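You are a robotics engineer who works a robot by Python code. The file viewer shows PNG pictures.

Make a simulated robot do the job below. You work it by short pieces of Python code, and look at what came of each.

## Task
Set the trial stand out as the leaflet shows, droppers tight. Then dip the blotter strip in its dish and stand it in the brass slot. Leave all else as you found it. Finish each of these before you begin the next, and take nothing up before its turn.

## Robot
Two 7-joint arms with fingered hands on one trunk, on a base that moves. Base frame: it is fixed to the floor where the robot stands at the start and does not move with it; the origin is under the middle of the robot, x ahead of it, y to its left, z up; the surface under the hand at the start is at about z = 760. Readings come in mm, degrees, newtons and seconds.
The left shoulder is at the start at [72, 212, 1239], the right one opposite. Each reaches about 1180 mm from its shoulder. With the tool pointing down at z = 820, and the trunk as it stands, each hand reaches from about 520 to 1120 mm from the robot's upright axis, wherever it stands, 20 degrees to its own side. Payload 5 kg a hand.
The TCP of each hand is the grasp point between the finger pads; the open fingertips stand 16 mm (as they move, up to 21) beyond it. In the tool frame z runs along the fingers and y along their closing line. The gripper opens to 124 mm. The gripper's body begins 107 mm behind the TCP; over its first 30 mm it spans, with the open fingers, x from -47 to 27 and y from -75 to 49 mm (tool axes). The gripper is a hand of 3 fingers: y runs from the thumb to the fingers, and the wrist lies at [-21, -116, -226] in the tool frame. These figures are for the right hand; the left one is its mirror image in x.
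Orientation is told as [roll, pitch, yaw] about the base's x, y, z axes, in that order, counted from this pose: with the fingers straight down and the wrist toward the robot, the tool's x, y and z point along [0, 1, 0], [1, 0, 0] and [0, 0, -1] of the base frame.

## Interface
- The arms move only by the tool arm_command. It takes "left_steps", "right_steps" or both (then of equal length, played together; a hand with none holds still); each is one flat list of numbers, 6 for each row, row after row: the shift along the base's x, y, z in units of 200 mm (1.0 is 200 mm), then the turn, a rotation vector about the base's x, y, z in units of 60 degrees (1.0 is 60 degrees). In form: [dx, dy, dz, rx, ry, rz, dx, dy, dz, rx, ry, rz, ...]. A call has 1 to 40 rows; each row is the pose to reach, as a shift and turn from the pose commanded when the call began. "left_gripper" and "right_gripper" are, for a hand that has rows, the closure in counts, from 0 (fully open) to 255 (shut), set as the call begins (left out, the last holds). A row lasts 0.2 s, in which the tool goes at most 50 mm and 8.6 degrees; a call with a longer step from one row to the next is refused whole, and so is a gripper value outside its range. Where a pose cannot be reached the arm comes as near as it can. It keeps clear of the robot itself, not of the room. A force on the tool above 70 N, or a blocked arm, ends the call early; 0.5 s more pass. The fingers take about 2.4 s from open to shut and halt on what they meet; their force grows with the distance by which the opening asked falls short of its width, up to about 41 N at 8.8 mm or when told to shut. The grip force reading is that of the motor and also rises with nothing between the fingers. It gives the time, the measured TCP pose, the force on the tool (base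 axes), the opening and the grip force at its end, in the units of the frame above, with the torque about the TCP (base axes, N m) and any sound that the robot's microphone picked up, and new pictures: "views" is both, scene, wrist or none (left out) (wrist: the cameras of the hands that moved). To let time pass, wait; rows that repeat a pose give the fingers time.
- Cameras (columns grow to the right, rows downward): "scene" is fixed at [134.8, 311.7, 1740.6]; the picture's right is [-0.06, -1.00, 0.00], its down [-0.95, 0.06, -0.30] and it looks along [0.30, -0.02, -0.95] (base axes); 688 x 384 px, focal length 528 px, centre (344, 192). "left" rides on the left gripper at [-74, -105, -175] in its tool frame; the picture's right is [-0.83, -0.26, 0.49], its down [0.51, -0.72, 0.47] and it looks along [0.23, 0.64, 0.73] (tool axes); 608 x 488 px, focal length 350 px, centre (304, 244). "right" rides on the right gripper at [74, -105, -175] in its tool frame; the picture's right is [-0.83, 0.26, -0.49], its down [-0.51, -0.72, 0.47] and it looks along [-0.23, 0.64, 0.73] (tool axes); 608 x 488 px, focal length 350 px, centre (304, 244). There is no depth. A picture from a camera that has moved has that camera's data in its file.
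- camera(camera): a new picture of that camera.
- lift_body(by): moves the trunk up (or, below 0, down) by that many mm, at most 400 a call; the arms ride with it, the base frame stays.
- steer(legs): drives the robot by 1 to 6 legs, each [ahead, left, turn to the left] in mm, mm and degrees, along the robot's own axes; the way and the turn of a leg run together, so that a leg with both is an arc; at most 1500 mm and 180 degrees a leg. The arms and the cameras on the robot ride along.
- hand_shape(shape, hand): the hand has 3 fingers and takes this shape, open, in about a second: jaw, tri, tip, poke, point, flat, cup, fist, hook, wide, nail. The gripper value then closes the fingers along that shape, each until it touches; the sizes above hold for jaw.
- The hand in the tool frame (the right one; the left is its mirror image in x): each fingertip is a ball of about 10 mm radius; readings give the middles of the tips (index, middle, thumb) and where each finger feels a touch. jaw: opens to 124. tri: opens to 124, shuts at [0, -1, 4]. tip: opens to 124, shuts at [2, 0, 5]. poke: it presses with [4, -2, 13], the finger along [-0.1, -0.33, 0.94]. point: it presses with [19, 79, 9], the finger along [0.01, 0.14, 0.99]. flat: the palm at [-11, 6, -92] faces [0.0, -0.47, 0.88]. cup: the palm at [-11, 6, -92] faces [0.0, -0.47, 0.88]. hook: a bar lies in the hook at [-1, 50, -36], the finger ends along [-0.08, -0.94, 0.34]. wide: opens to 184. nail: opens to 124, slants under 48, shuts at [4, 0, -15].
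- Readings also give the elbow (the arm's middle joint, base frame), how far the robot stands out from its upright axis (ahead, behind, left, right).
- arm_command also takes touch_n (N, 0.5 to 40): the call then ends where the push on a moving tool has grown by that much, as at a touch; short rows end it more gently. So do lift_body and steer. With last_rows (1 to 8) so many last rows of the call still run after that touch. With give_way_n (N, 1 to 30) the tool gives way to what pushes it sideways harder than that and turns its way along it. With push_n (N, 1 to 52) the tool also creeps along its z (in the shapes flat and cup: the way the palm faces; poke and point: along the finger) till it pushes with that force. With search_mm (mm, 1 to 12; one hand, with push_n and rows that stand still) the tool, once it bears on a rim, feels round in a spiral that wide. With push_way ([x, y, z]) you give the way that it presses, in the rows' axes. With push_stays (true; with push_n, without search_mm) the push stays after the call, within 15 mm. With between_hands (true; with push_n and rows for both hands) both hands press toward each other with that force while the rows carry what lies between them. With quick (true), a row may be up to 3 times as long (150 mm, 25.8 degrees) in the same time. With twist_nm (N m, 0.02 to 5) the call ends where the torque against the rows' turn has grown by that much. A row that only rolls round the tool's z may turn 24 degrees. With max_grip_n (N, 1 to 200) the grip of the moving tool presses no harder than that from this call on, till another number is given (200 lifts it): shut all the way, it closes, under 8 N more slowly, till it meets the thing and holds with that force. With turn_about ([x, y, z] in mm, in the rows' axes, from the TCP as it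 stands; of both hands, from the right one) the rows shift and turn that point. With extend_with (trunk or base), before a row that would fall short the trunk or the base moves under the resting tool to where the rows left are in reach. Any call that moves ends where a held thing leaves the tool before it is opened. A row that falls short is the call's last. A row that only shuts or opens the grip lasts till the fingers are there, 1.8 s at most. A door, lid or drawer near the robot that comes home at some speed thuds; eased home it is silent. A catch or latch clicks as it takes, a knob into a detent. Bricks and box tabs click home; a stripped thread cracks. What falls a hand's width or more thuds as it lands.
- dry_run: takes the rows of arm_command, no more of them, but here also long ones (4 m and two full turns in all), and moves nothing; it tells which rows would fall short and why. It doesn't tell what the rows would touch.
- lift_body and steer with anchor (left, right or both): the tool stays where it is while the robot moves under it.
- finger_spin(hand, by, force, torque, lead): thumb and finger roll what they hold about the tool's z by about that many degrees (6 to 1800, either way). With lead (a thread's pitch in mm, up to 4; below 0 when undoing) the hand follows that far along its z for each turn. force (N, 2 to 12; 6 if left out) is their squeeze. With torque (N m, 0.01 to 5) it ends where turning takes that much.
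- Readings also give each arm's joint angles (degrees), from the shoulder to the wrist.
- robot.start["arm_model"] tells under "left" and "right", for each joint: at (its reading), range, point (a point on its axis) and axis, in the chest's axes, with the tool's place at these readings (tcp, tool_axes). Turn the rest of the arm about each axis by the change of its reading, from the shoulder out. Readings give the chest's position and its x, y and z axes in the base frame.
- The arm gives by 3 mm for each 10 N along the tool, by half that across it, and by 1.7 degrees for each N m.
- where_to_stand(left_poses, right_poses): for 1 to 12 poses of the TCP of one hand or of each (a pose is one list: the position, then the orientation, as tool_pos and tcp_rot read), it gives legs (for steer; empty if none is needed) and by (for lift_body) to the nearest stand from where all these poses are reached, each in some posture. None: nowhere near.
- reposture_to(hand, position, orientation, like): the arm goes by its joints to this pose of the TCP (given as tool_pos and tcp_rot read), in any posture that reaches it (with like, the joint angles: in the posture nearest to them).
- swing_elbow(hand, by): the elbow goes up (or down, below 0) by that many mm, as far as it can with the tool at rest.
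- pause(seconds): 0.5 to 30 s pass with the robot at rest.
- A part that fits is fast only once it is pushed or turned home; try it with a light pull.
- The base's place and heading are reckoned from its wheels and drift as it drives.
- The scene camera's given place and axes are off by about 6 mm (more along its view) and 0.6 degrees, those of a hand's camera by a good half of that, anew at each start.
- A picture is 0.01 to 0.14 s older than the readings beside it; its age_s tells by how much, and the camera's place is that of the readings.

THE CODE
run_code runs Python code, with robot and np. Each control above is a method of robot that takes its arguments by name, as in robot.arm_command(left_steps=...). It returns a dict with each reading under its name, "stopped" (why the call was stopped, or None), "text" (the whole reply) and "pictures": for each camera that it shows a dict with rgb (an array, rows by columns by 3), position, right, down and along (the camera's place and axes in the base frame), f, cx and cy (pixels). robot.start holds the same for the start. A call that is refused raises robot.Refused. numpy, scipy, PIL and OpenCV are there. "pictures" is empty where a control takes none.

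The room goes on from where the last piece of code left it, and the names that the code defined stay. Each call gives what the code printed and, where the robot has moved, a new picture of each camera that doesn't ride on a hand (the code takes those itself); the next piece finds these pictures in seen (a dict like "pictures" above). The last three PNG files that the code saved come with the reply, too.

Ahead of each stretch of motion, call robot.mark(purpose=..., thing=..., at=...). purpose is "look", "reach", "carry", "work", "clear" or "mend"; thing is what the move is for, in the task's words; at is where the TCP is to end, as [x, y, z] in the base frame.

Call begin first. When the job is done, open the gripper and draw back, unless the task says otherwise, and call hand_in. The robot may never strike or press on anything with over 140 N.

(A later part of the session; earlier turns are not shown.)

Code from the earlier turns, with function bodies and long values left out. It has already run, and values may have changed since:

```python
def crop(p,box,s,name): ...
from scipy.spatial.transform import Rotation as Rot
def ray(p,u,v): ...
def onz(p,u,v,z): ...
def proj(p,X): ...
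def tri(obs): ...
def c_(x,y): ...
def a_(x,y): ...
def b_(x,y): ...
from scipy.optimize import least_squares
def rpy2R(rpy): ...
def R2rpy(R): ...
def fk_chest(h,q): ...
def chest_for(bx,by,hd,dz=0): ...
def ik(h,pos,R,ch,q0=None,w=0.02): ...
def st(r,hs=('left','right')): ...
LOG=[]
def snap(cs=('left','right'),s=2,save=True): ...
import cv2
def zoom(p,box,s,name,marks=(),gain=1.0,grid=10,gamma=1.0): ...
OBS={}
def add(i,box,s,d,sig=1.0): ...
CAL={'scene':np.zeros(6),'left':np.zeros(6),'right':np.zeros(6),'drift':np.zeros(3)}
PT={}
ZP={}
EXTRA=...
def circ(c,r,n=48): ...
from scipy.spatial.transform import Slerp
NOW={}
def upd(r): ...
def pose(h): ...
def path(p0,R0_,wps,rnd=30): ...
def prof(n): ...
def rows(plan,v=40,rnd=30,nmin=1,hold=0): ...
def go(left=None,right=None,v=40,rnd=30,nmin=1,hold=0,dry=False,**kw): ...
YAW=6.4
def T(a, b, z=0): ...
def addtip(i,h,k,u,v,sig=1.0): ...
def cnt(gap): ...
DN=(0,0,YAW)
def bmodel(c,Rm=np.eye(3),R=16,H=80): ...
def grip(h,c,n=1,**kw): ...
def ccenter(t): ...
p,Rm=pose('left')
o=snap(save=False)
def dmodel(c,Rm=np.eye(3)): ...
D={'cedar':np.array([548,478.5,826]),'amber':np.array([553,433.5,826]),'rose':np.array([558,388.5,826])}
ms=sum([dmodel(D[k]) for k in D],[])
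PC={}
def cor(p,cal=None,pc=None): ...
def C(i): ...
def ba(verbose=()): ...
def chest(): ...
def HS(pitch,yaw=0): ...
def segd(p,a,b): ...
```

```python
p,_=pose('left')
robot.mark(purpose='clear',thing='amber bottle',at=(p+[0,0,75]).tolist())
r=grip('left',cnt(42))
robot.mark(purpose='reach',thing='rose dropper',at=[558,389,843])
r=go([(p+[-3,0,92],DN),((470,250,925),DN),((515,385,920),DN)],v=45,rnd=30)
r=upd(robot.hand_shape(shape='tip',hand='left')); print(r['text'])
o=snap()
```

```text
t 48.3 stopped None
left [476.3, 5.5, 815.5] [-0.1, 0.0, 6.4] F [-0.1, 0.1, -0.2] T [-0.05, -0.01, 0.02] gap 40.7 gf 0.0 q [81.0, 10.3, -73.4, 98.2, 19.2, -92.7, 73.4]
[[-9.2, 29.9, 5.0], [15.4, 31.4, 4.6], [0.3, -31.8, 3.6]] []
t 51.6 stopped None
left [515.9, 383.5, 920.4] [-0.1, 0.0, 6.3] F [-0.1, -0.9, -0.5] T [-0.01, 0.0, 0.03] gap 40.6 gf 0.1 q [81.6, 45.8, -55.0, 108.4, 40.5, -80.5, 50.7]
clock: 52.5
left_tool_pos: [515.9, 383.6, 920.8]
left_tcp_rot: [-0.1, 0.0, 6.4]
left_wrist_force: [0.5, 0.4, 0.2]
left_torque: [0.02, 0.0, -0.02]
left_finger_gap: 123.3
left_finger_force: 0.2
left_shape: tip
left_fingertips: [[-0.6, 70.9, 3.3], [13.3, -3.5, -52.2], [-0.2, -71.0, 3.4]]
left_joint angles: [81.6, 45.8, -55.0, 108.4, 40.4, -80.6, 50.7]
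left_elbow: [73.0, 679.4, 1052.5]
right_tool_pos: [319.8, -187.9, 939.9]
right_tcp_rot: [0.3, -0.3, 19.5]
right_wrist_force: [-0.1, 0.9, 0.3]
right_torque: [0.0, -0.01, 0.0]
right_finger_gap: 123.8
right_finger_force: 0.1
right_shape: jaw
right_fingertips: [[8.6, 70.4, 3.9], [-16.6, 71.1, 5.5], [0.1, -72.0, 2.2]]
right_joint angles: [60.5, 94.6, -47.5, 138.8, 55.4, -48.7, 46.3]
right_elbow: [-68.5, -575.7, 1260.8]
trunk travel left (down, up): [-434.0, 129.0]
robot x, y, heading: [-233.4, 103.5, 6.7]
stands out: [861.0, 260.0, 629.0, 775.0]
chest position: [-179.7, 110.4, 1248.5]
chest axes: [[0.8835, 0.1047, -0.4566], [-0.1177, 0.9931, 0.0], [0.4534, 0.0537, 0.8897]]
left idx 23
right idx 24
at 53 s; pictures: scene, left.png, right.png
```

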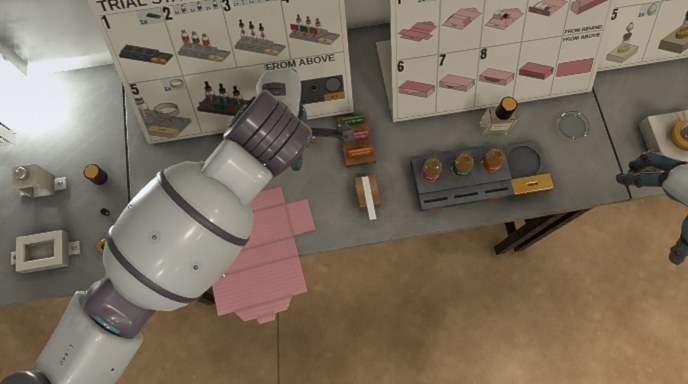

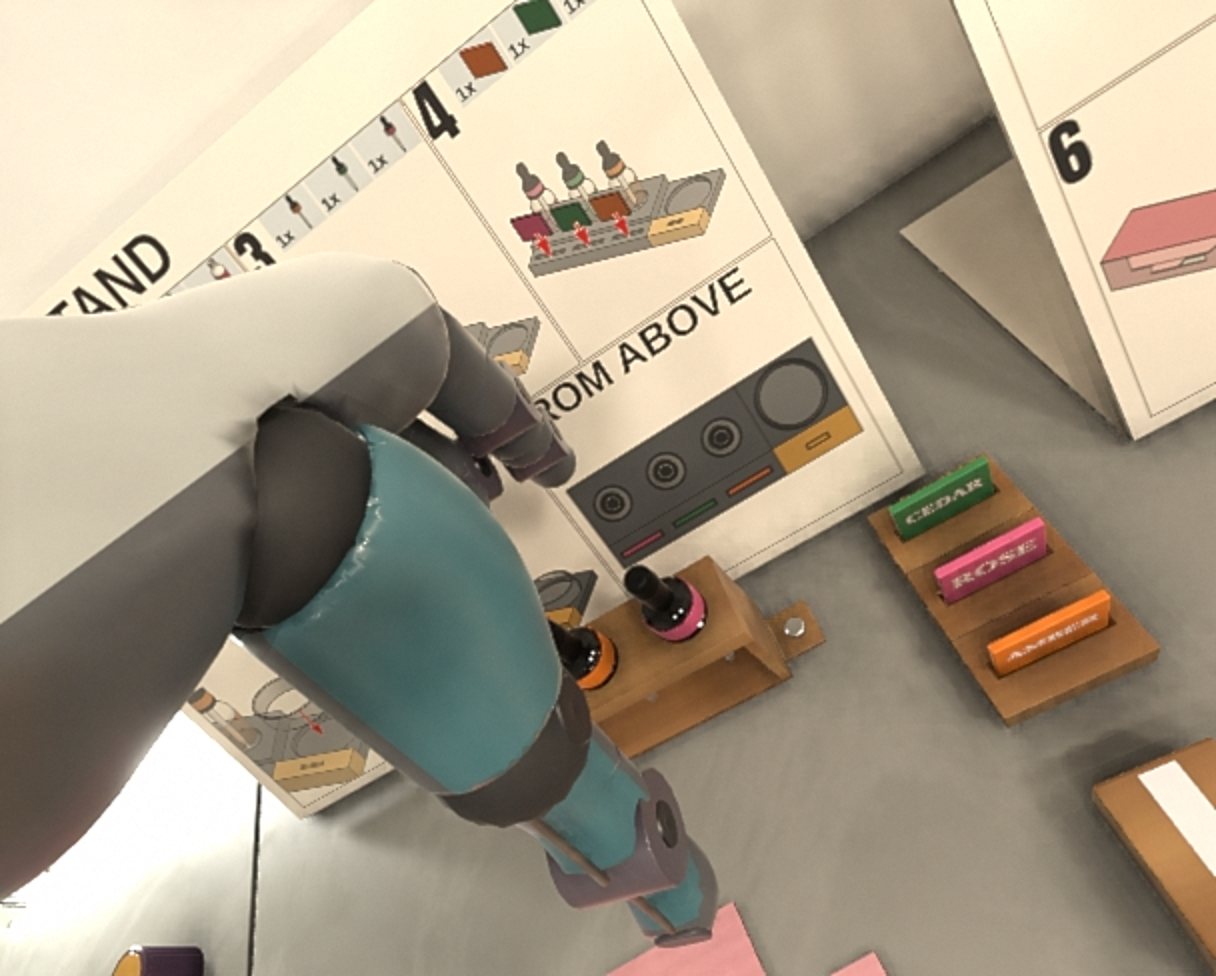

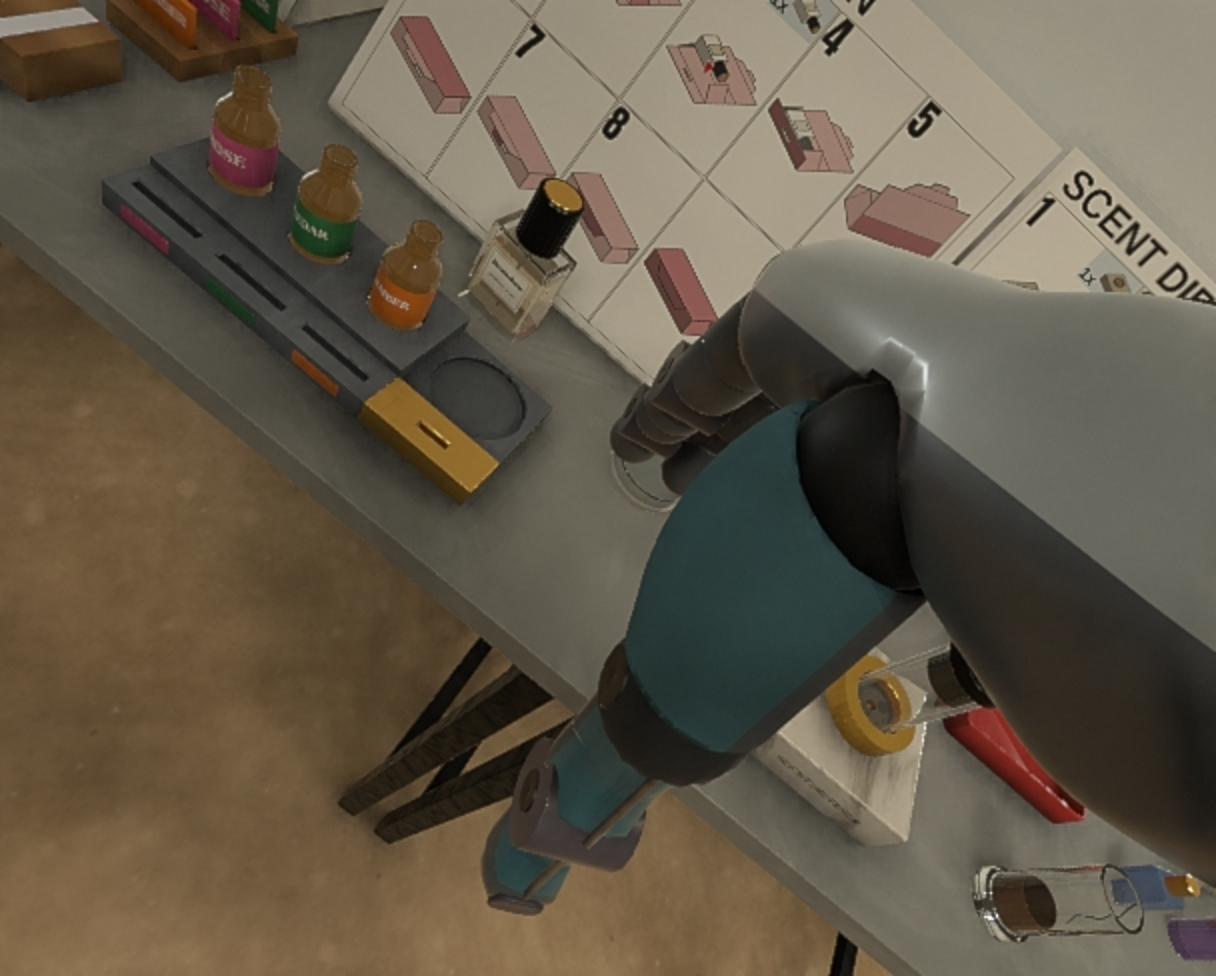

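```python
def band_poly(cam,c,r,z0,z1,n=40,Rm=np.eye(3)):
    c=np.array(c,float); d=Rm.T@(cam['position']-c); a0=np.arctan2(d[1],d[0]); ha=np.arccos(r/np.hypot(d[0],d[1]))
    t=np.linspace(a0-ha,a0+ha,n)
    lo=np.c_[r*np.cos(t),r*np.sin(t),0*t+z0]; hi=np.c_[r*np.cos(t),r*np.sin(t),0*t+z1][::-1]
    return proj(cam,c+np.r_[lo,hi,lo[:1]]@Rm.T)
def pdist(pts,poly):
    a=poly[:-1][None];b=poly[1:][None];p=pts[:,None]
    t=np.clip(((p-a)*(b-a)).sum(-1)/(((b-a)**2).sum(-1)+1e-9),0,1)
    return np.linalg.norm(p-a-t[...,None]*(b-a),axis=-1).min(1)
def band_pts(i,col,uv,rad):
    S_=4;x0,y0=int(max(uv[0]-rad,0)),int(max(uv[1]-rad,0))
    a=LOG[i]['rgb'][y0:y0+2*rad,x0:x0+2*rad].astype(np.float32); a=cv2.resize(a,None,fx=S_,fy=S_,interpolation=cv2.INTER_CUBIC)
    R_,G_,B_=a[...,0],a[...,1],a[...,2]
    s={'rose':np.minimum(R_-G_,3*(B_-G_)+15),'cedar':G_-R_+8,'amber':np.minimum(R_-2.0*B_,2*(R_-1.55*G_))}[col]
    th=0.45*np.percentile(s,99); m=(s>th).astype(np.uint8)
    cs,_=cv2.findContours(m,cv2.RETR_EXTERNAL,cv2.CHAIN_APPROX_NONE)
    c=max(cs,key=cv2.contourArea)[:,0,:][::4]
    return (c+0.5)/S_+[x0,y0]
views={'rose':[23,13,2,4],'amber':[13,2,4,6],'cedar':[13,9,2,4,6]}
D0={'cedar':np.array([547.5,478.5,825.5]),'amber':np.array([552.5,433.5,825.5]),'rose':np.array([557.5,388.5,825.5])}
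PTS={}
for k in views:
    for i in views[k]:
        cam=C(i);uv=proj(cam,D0[k]+[0,0,6]); rad=int(350*20/((D0[k]-cam['position'])@cam['along'])*1.25)
        PTS[k,i]=band_pts(i,k,uv,rad)
def f(x):
    return np.concatenate([pdist(PTS[k,i],band_poly(C(i),np.r_[x[2*j:2*j+2],0],x[6],x[7],x[8])) for j,k in enumerate(views) for i in views[k]])
s=least_squares(f,np.r_[D0['rose'][:2],D0['amber'][:2],D0['cedar'][:2],12,828,837],loss='cauchy',f_scale=0.7)
print(s.x,np.median(s.fun))
D={k:np.r_[s.x[2*j:2*j+2],825.5] for j,k in enumerate(views)}
def dmodel(c,Rm=np.eye(3)):
    loc=[circ((0,0,0),12),circ((0,0,14),12),circ((0,0,16),5.5,24),circ((0,0,38),6,24),circ((0,0,-57),2,8),circ((0,0,-47),3.5,12)]
    return [np.array(c)+m@Rm.T for m in loc]
ms=sum([dmodel(D[k]) for k in D],[])
zoom(LOG[23],(270,260,420,390),8,'a.png',[proj(C(23),m) for m in ms],gain=1.3)
zoom(LOG[9],(470,30,608,230),6,'b.png',[proj(C(9),m) for m in ms],gain=1.5,gamma=0.7)
zoom(LOG[1],(370,0,500,90),8,'c.png',[proj(C(1),m) for m in ms],gain=1.2,gamma=0.7)
```

```text
[558.6 388.7 552.9 432.6 547.7 478.5  11.5 829.6 840.5] 0.3816140006445755
at 53 s; pictures: a.png, b.png, c.png
```

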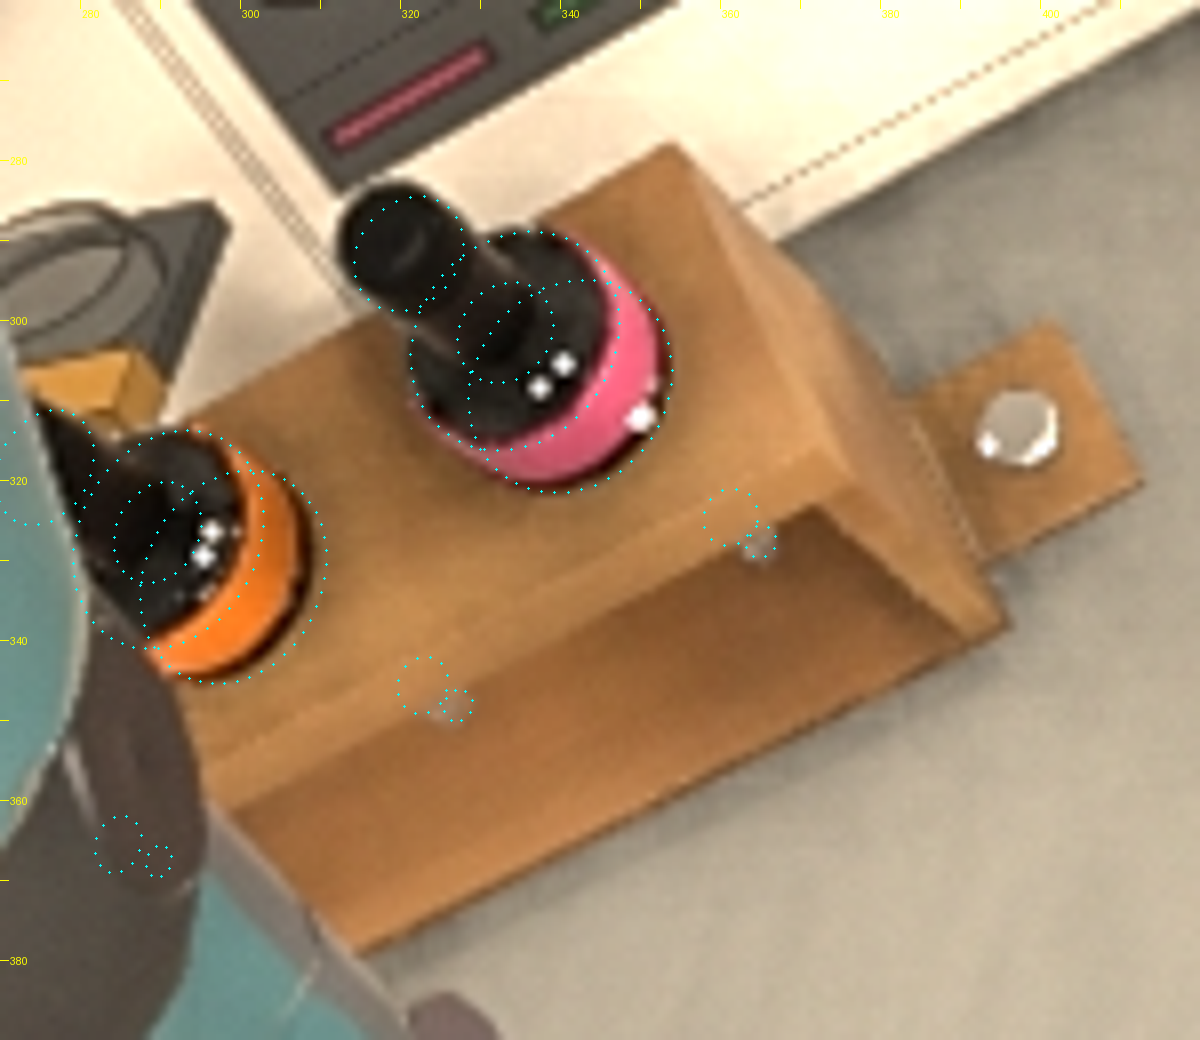

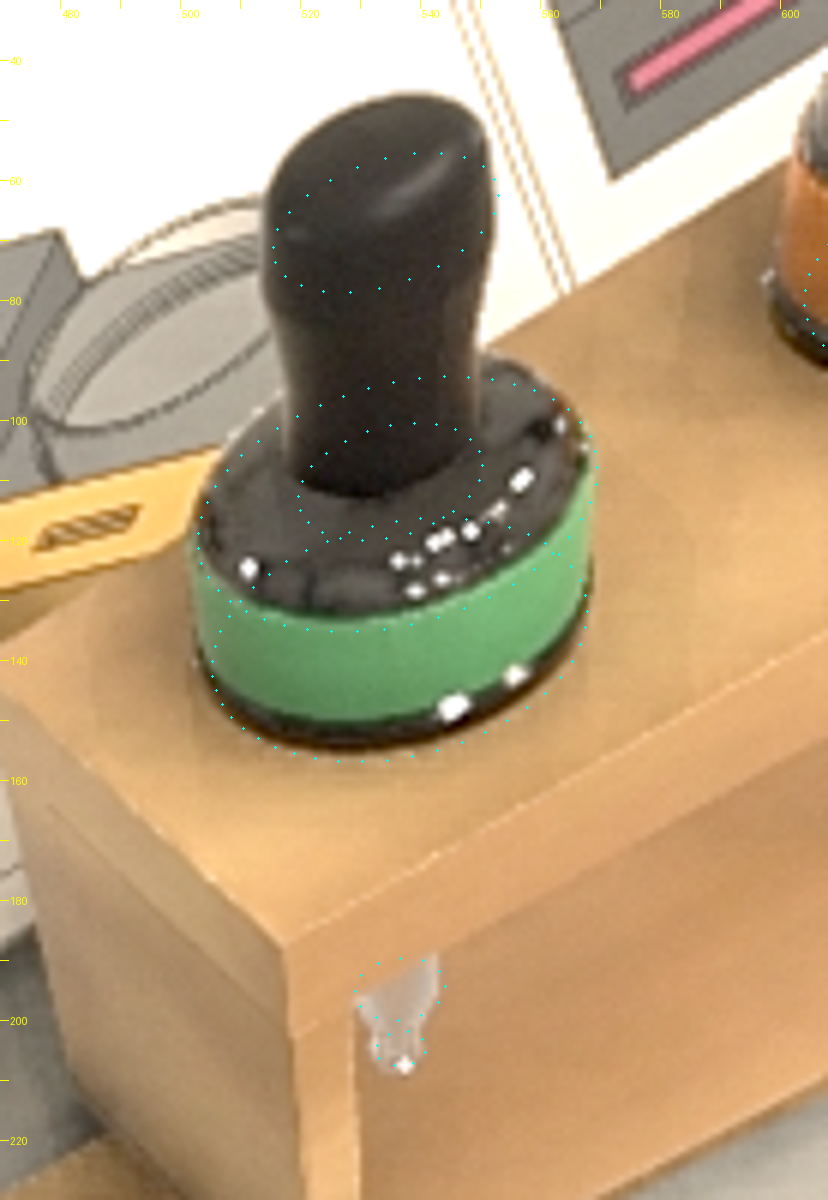

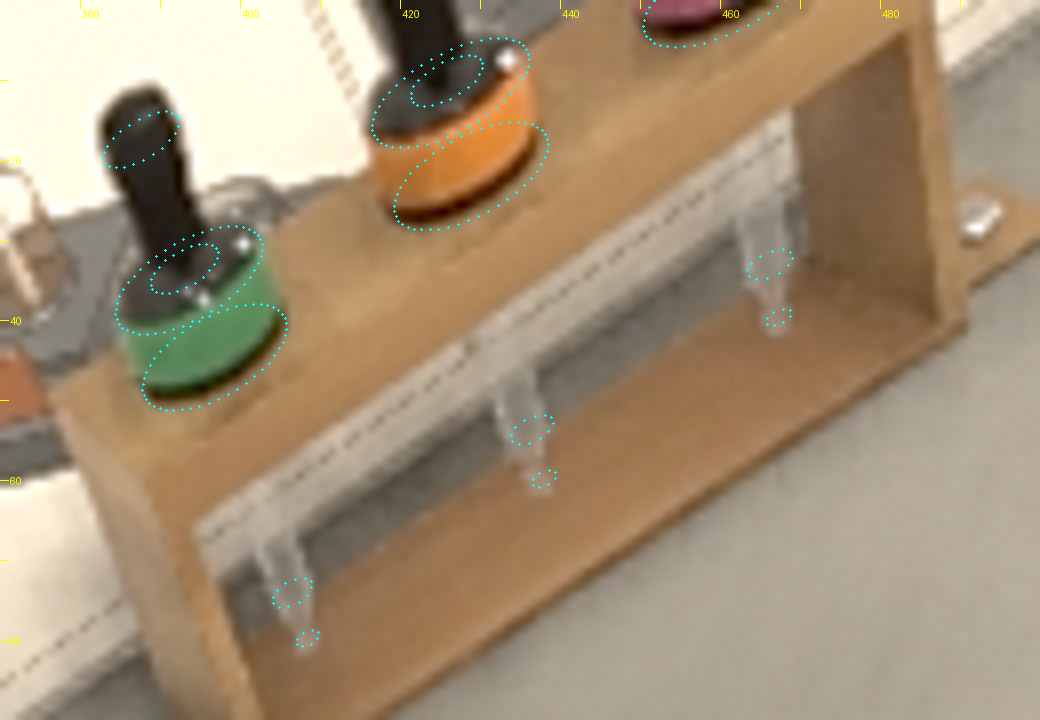

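```python
Rh=HS(15)
hold1=np.r_[PT['h1'][:2],806]
pre1=hold1-Rh[:,2]*65
g=np.r_[D['rose'][:2],842]-T(0,-1)
Rmid=Slerp([0,1],Rot.from_matrix([pose('right')[1],Rh]))(0.7).as_matrix()
rw=[((330,20,890),Rmid),(pre1,Rh)]
lw=[(g+[0,0,55],DN),(g+[0,0,25],DN)]
go(lw,rw,dry=True)
go(None,rw+[(hold1,Rh)],dry=True)
print(pre1,R2rpy(Rh))
```

```text
right hand would fall short: row 5, 6, 7, 8, 9, 10, 11, 12, 13, 14, 15, 16, 17, 18, 19 (row 5: joint 4 at its end (1 is at the shoulder); short by 12.0 mm and 5.0 degrees; another posture of the arm reaches the last pose; with extend_with the robot looks for a place from which the rows are in reach)
left fingertips at the last pose, as now bent (base frame): [[628.0, 398.0, 864.0], [553.0, 405.0, 919.0], [487.0, 384.0, 864.0]]
right fingertips at the last pose, as now bent (base frame): [[415.0, 52.0, 830.0], [409.0, 52.0, 806.0], [394.0, 194.0, 822.0]]
right hand would fall short: row 5, 6, 7, 8, 9, 10, 11, 12, 13, 14, 15, 16, 17, 18 (row 5: joint 4 at its end (1 is at the shoulder); short by 9.0 mm and 4.0 degrees; another posture of the arm reaches the last pose; with extend_with the robot looks for a place from which the rows are in reach)
right fingertips at the last pose, as now bent (base frame): [[477.0, 59.0, 814.0], [472.0, 59.0, 789.0], [457.0, 201.0, 805.0]]
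[400.  121.9 822.8] [ 75.    0.  -83.6]
at 53 s; pictures: scene
```

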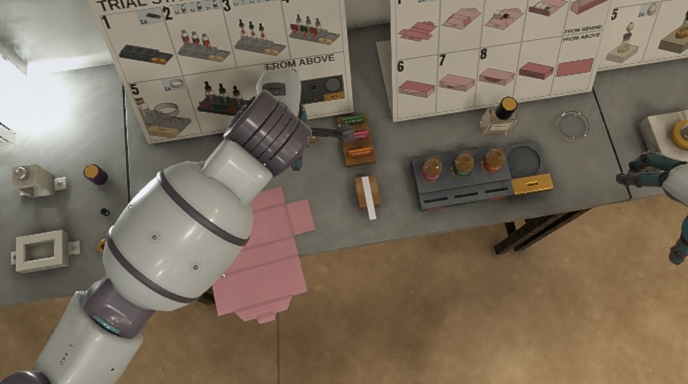

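```python
WR={'right':np.array([-21,-116,-226.]),'left':np.array([21,-116,-226.])}
def wpath(h,p1,R1,bulge=(0,0,0),n=8,p0=None,Ra=None):
    if p0 is None: p0,Ra=pose(h)
    sl=Slerp([0,1],Rot.from_matrix([Ra,R1])); w0=p0+Ra@WR[h]; w1=p1+R1@WR[h]; out=[]
    for u in np.linspace(0,1,n+1)[1:]:
        Rm=sl(u).as_matrix(); w=w0+(w1-w0)*u+np.array(bulge)*4*u*(1-u); out.append((w-Rm@WR[h],Rm))
    return out
pre1=hold1-Rh[:,2]*75+[0,0,10]
for b in[(0,0,0),(-30,0,-30),(-50,0,-40)]:
    rw=wpath('right',pre1,Rh,b)
    print(b,[w[0].round().tolist() for w in rw])
    go(None,rw,dry=True)
```

```text
(0, 0, 0) [[345.0, -120.0, 925.0], [370.0, -61.0, 915.0], [391.0, -13.0, 907.0], [406.0, 26.0, 899.0], [415.0, 57.0, 890.0], [415.0, 81.0, 877.0], [407.0, 102.0, 860.0], [390.0, 121.0, 835.0]]
every row is in reach
right fingertips at the last pose, as now bent (base frame): [[405.0, 51.0, 843.0], [400.0, 51.0, 819.0], [385.0, 193.0, 834.0]]
(-30, 0, -30) [[332.0, -120.0, 912.0], [347.0, -61.0, 893.0], [363.0, -13.0, 879.0], [376.0, 26.0, 869.0], [387.0, 57.0, 862.0], [393.0, 81.0, 855.0], [394.0, 102.0, 847.0], [390.0, 121.0, 835.0]]
every row is in reach
right fingertips at the last pose, as now bent (base frame): [[405.0, 51.0, 843.0], [400.0, 51.0, 819.0], [385.0, 193.0, 834.0]]
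(-50, 0, -40) [[324.0, -120.0, 908.0], [332.0, -61.0, 885.0], [344.0, -13.0, 870.0], [356.0, 26.0, 859.0], [368.0, 57.0, 853.0], [378.0, 81.0, 847.0], [385.0, 102.0, 842.0], [390.0, 121.0, 835.0]]
every row is in reach
right fingertips at the last pose, as now bent (base frame): [[405.0, 51.0, 843.0], [400.0, 51.0, 819.0], [385.0, 193.0, 834.0]]
at 53 s; pictures: scene
```

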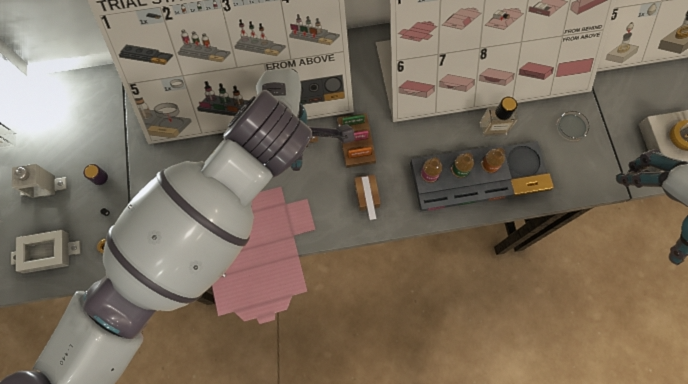

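```python
robot.mark(purpose='reach',thing='rose dropper and rose bottle',at=g.tolist())
r=upd(robot.hand_shape(shape='tip',hand='right'))
rw=wpath('right',pre1,Rh,(-30,0,-25))
lw=[(g+[0,0,62],DN),(g+[0,0,30],DN)]
go(lw,rw,dry=True)
r=go(lw,rw,v=44,left_gripper=cnt(42),right_gripper=cnt(42))
print(r['left_fingertips'],r['right_fingertips'],r['right_elbow'])
o=snap()
```

```text
every row is in reach
left fingertips at the last pose, as now bent (base frame): [[628.0, 398.0, 869.0], [551.0, 404.0, 928.0], [486.0, 384.0, 870.0]]
right fingertips at the last pose, as now bent (base frame): [[402.0, 51.0, 835.0], [333.0, 119.0, 837.0], [385.0, 193.0, 834.0]]
t 57.9 stopped None
left [558.4, 390.1, 870.7] [0.0, 0.0, 6.4] F [-0.4, 0.0, 0.5] T [0.0, 0.0, 0.01] gap 42.8 gf 0.1 q [80.6, 42.5, -56.7, 99.8, 38.0, -74.6, 48.0]
right [392.0, 121.8, 835.4] [74.7, 0.0, -83.4] F [0.8, -0.9, -0.5] T [-0.01, -0.01, -0.03] gap 39.6 gf 0.0 q [31.9, 11.2, -49.2, 113.9, -67.3, -94.8, 153.1]
[[-1.1, 30.7, 4.9], [13.0, -3.7, -56.5], [-0.3, -32.1, 2.4]] [[1.5, 31.0, 5.1], [-12.4, -3.4, -56.8], [0.0, -32.1, 3.9]] [-66.3, -155.3, 767.4]
left idx 25
right idx 26
at 58 s; pictures: scene, left.png, right.png
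```

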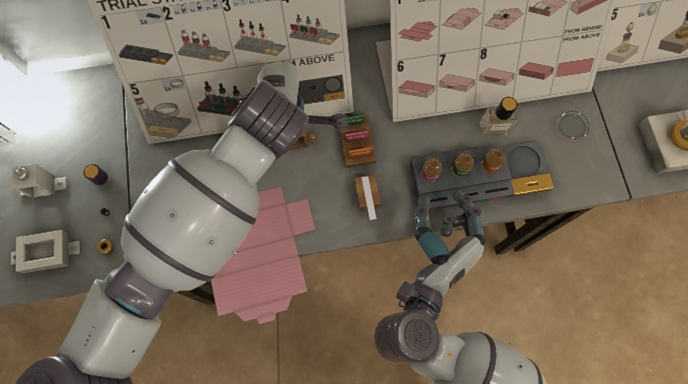

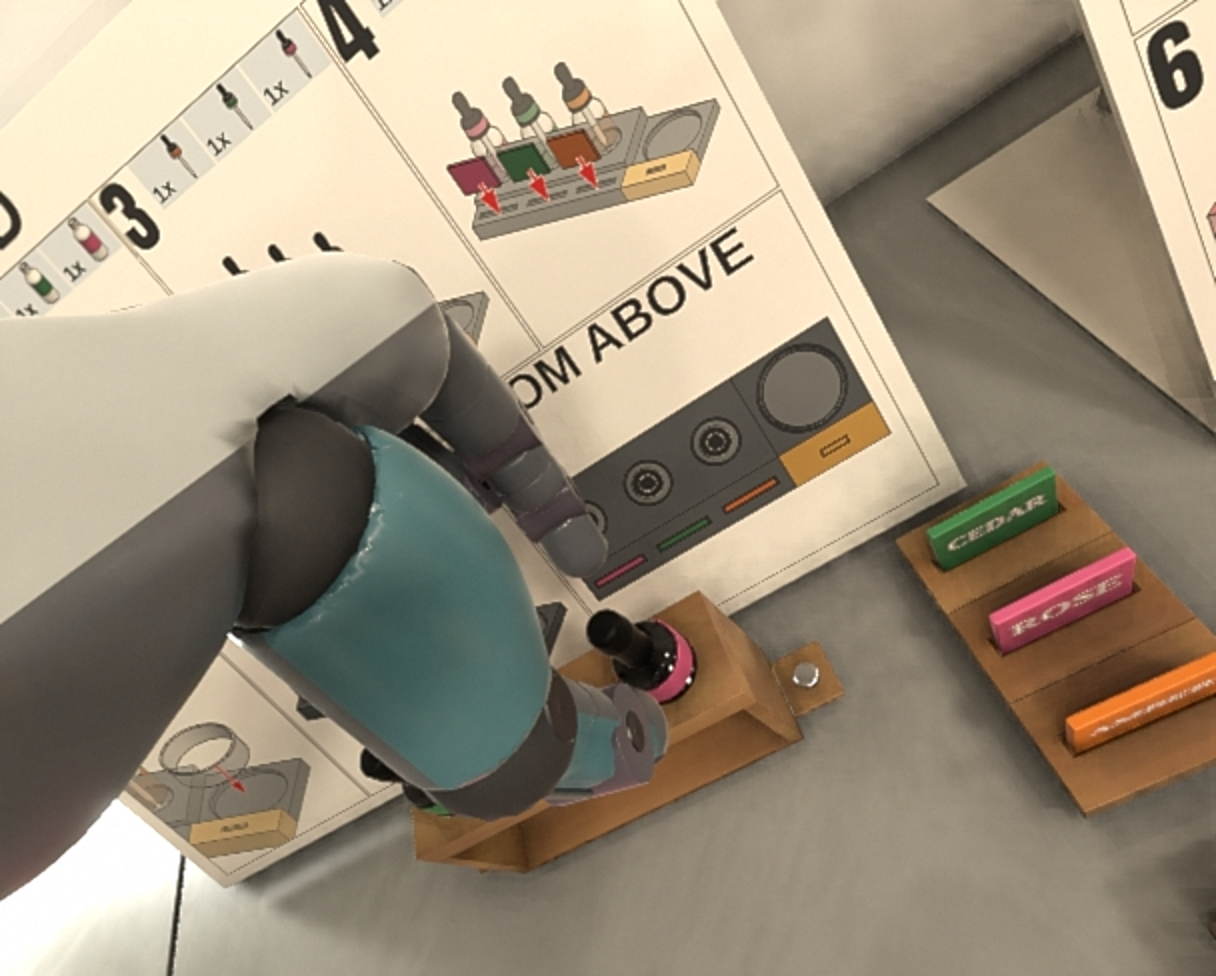

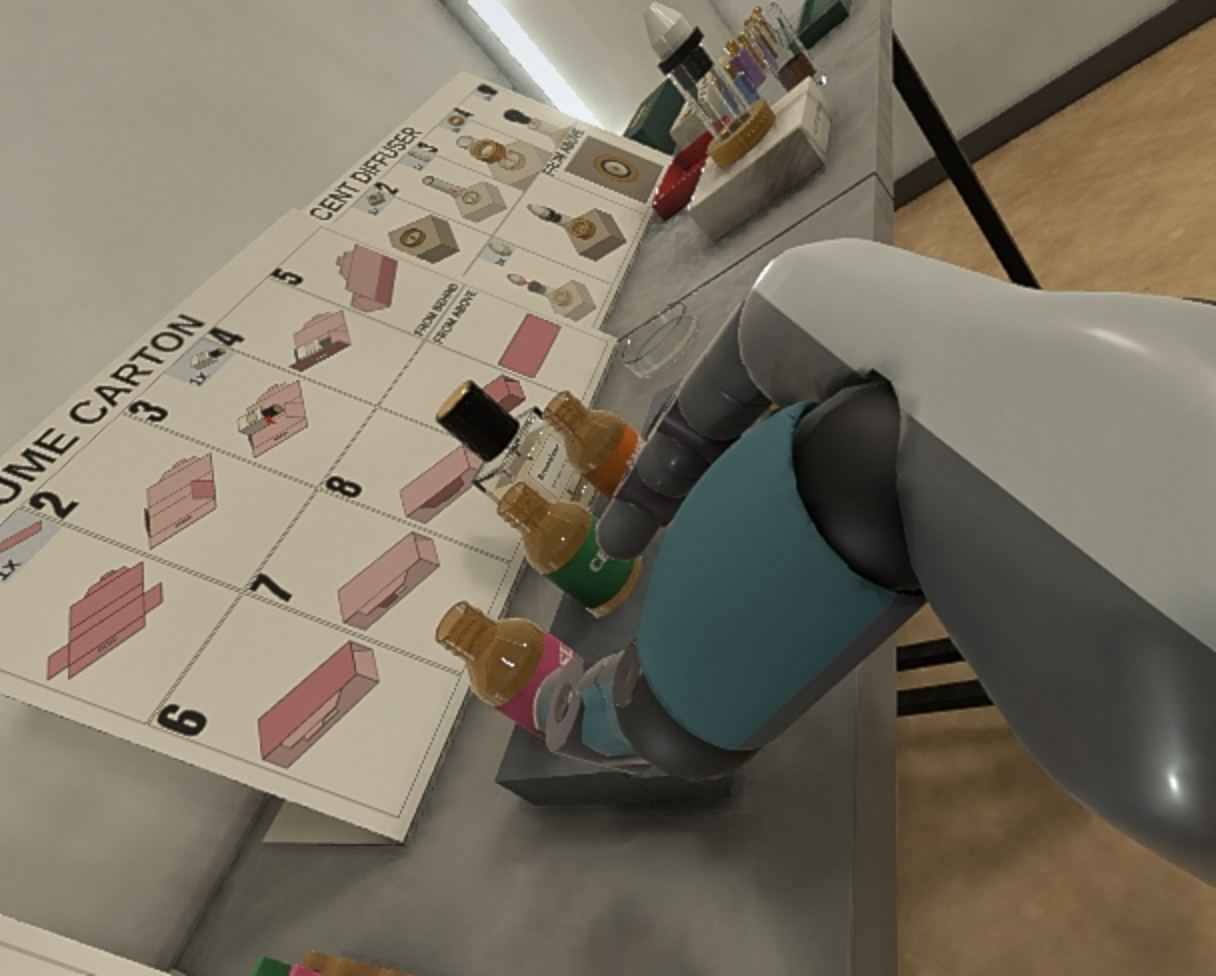

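```python
def bmodel(c,Rm=np.eye(3),R=16.2,H=80):
    loc=[circ((0,0,18),R),circ((0,0,45),R),circ((0,0,H),9,32)]
    return [np.array(c)+m@Rm.T for m in loc]
def dmodel(c,Rm=np.eye(3)):
    loc=[circ((0,0,3),11.5),circ((0,0,14),11.5),circ((0,0,37),6,24),circ((0,0,-58.5),2,8),circ((0,0,-49),3.5,12)]
    return [np.array(c)+m@Rm.T for m in loc]
for k in D: D[k][2]=826.5
zoom(LOG[25],(270,260,430,400),8,'a.png',[proj(C(25),m) for m in dmodel(D['rose'])]+[proj(C(25),PT[k]) for k in('rkBR','scrR','rkFR0')],gain=1.2)
ms=sum([bmodel(np.r_[PT[k][:2],767.5]) for k in('h1','h2','h3')],[])
zoom(LOG[26],(180,140,380,430),4.5,'b.png',[proj(C(26),m) for m in ms]+[proj(C(26),PT[k]) for k in('sBL','lf2BL','lf2BR','perf')],gain=1.4)
```

```text
at 58 s; pictures: a.png, b.png
```

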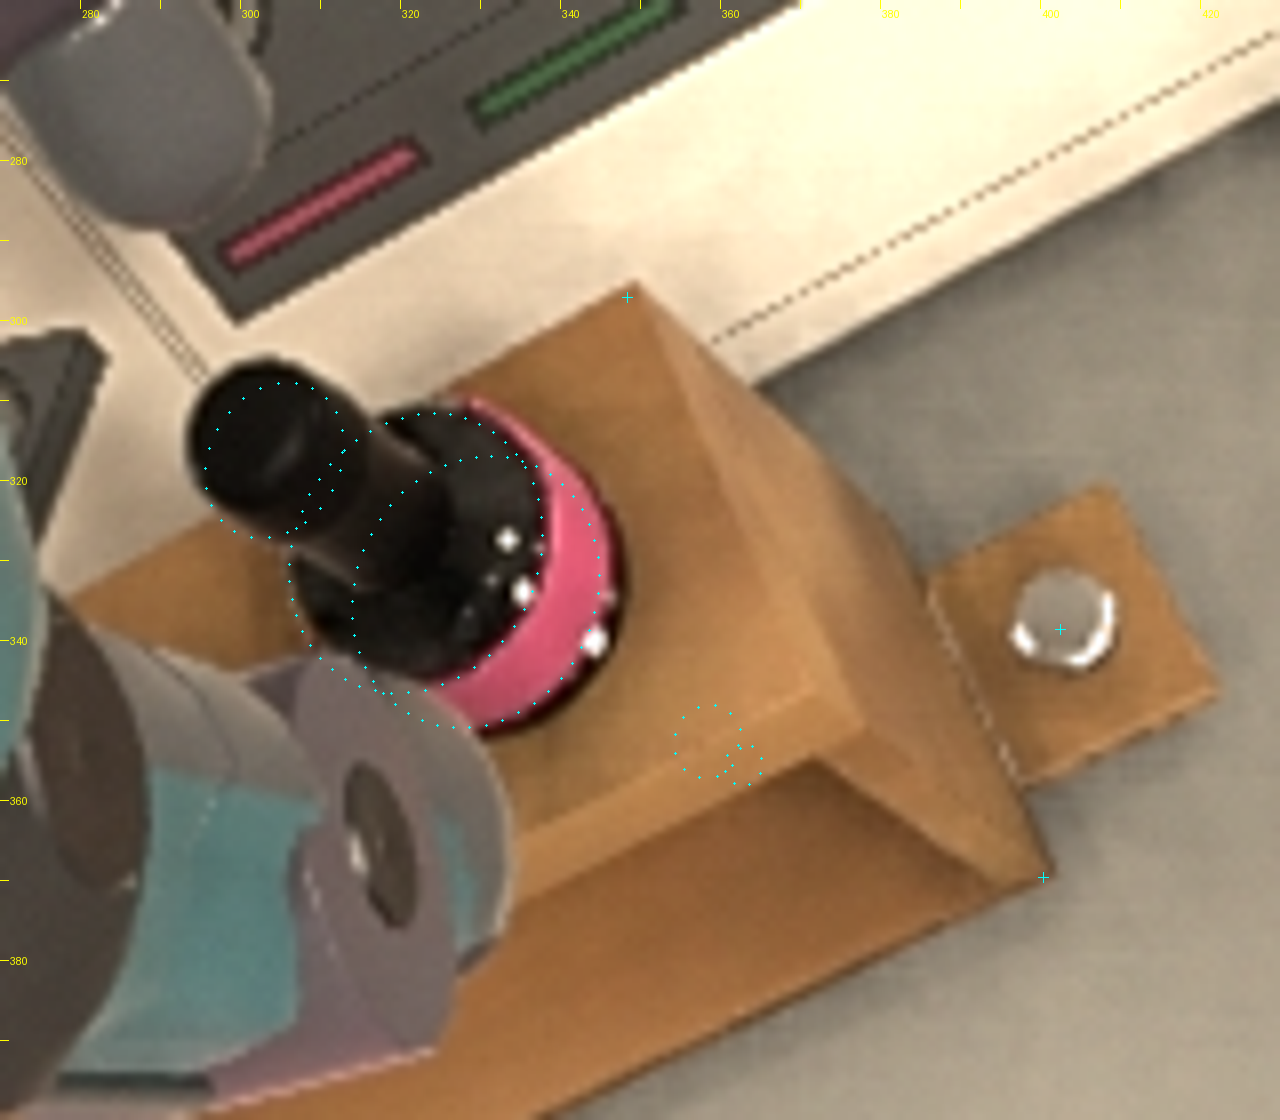

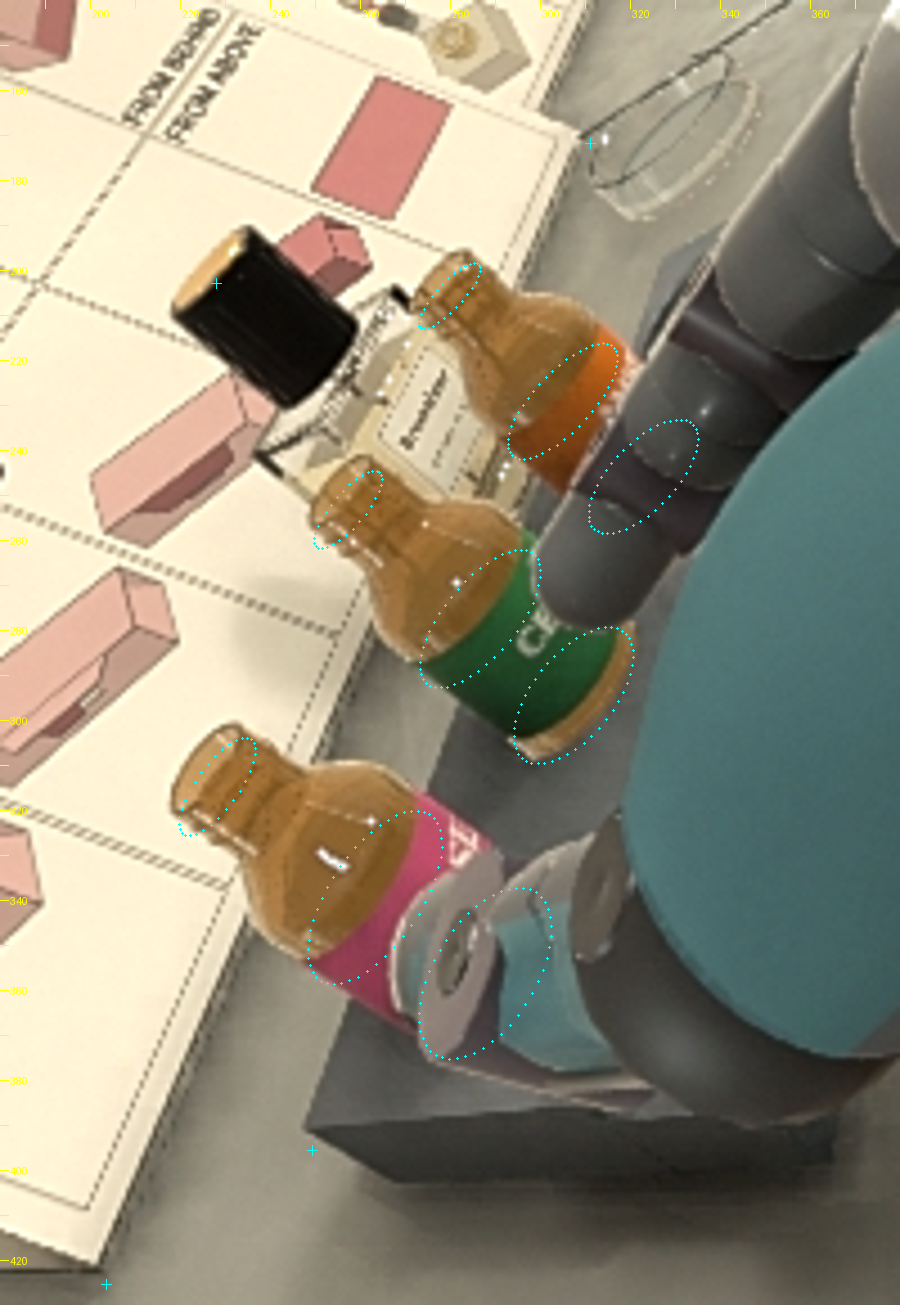

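```python
add(26,(180,140),4.5,dict(sBL=(304,1129),lf2BL=(99,1267),lf2BR=(580,130),perf=(209,269),n1=(208,766),n2=(342,491),n3=(444,282),sBL0=(397,1183)))
add(25,(270,260),8,dict(rkBR=(636,281),scrR=(1063,617),rkFR0=(1057,874)))
add(23,(270,260),8,dict(rkBR=(674,141),scrR=(1018,427),rkFR0=(1013,626)))
zoom(LOG[24],(90,20,250,180),7,'a.png',gain=1.6)
zoom(LOG[25],(430,200,608,420),5,'b.png',gain=1.1)
zoom(LOG[23],(420,210,608,420),5,'c.png',gain=1.1)
```

```text
at 58 s; pictures: a.png, b.png, c.png
```

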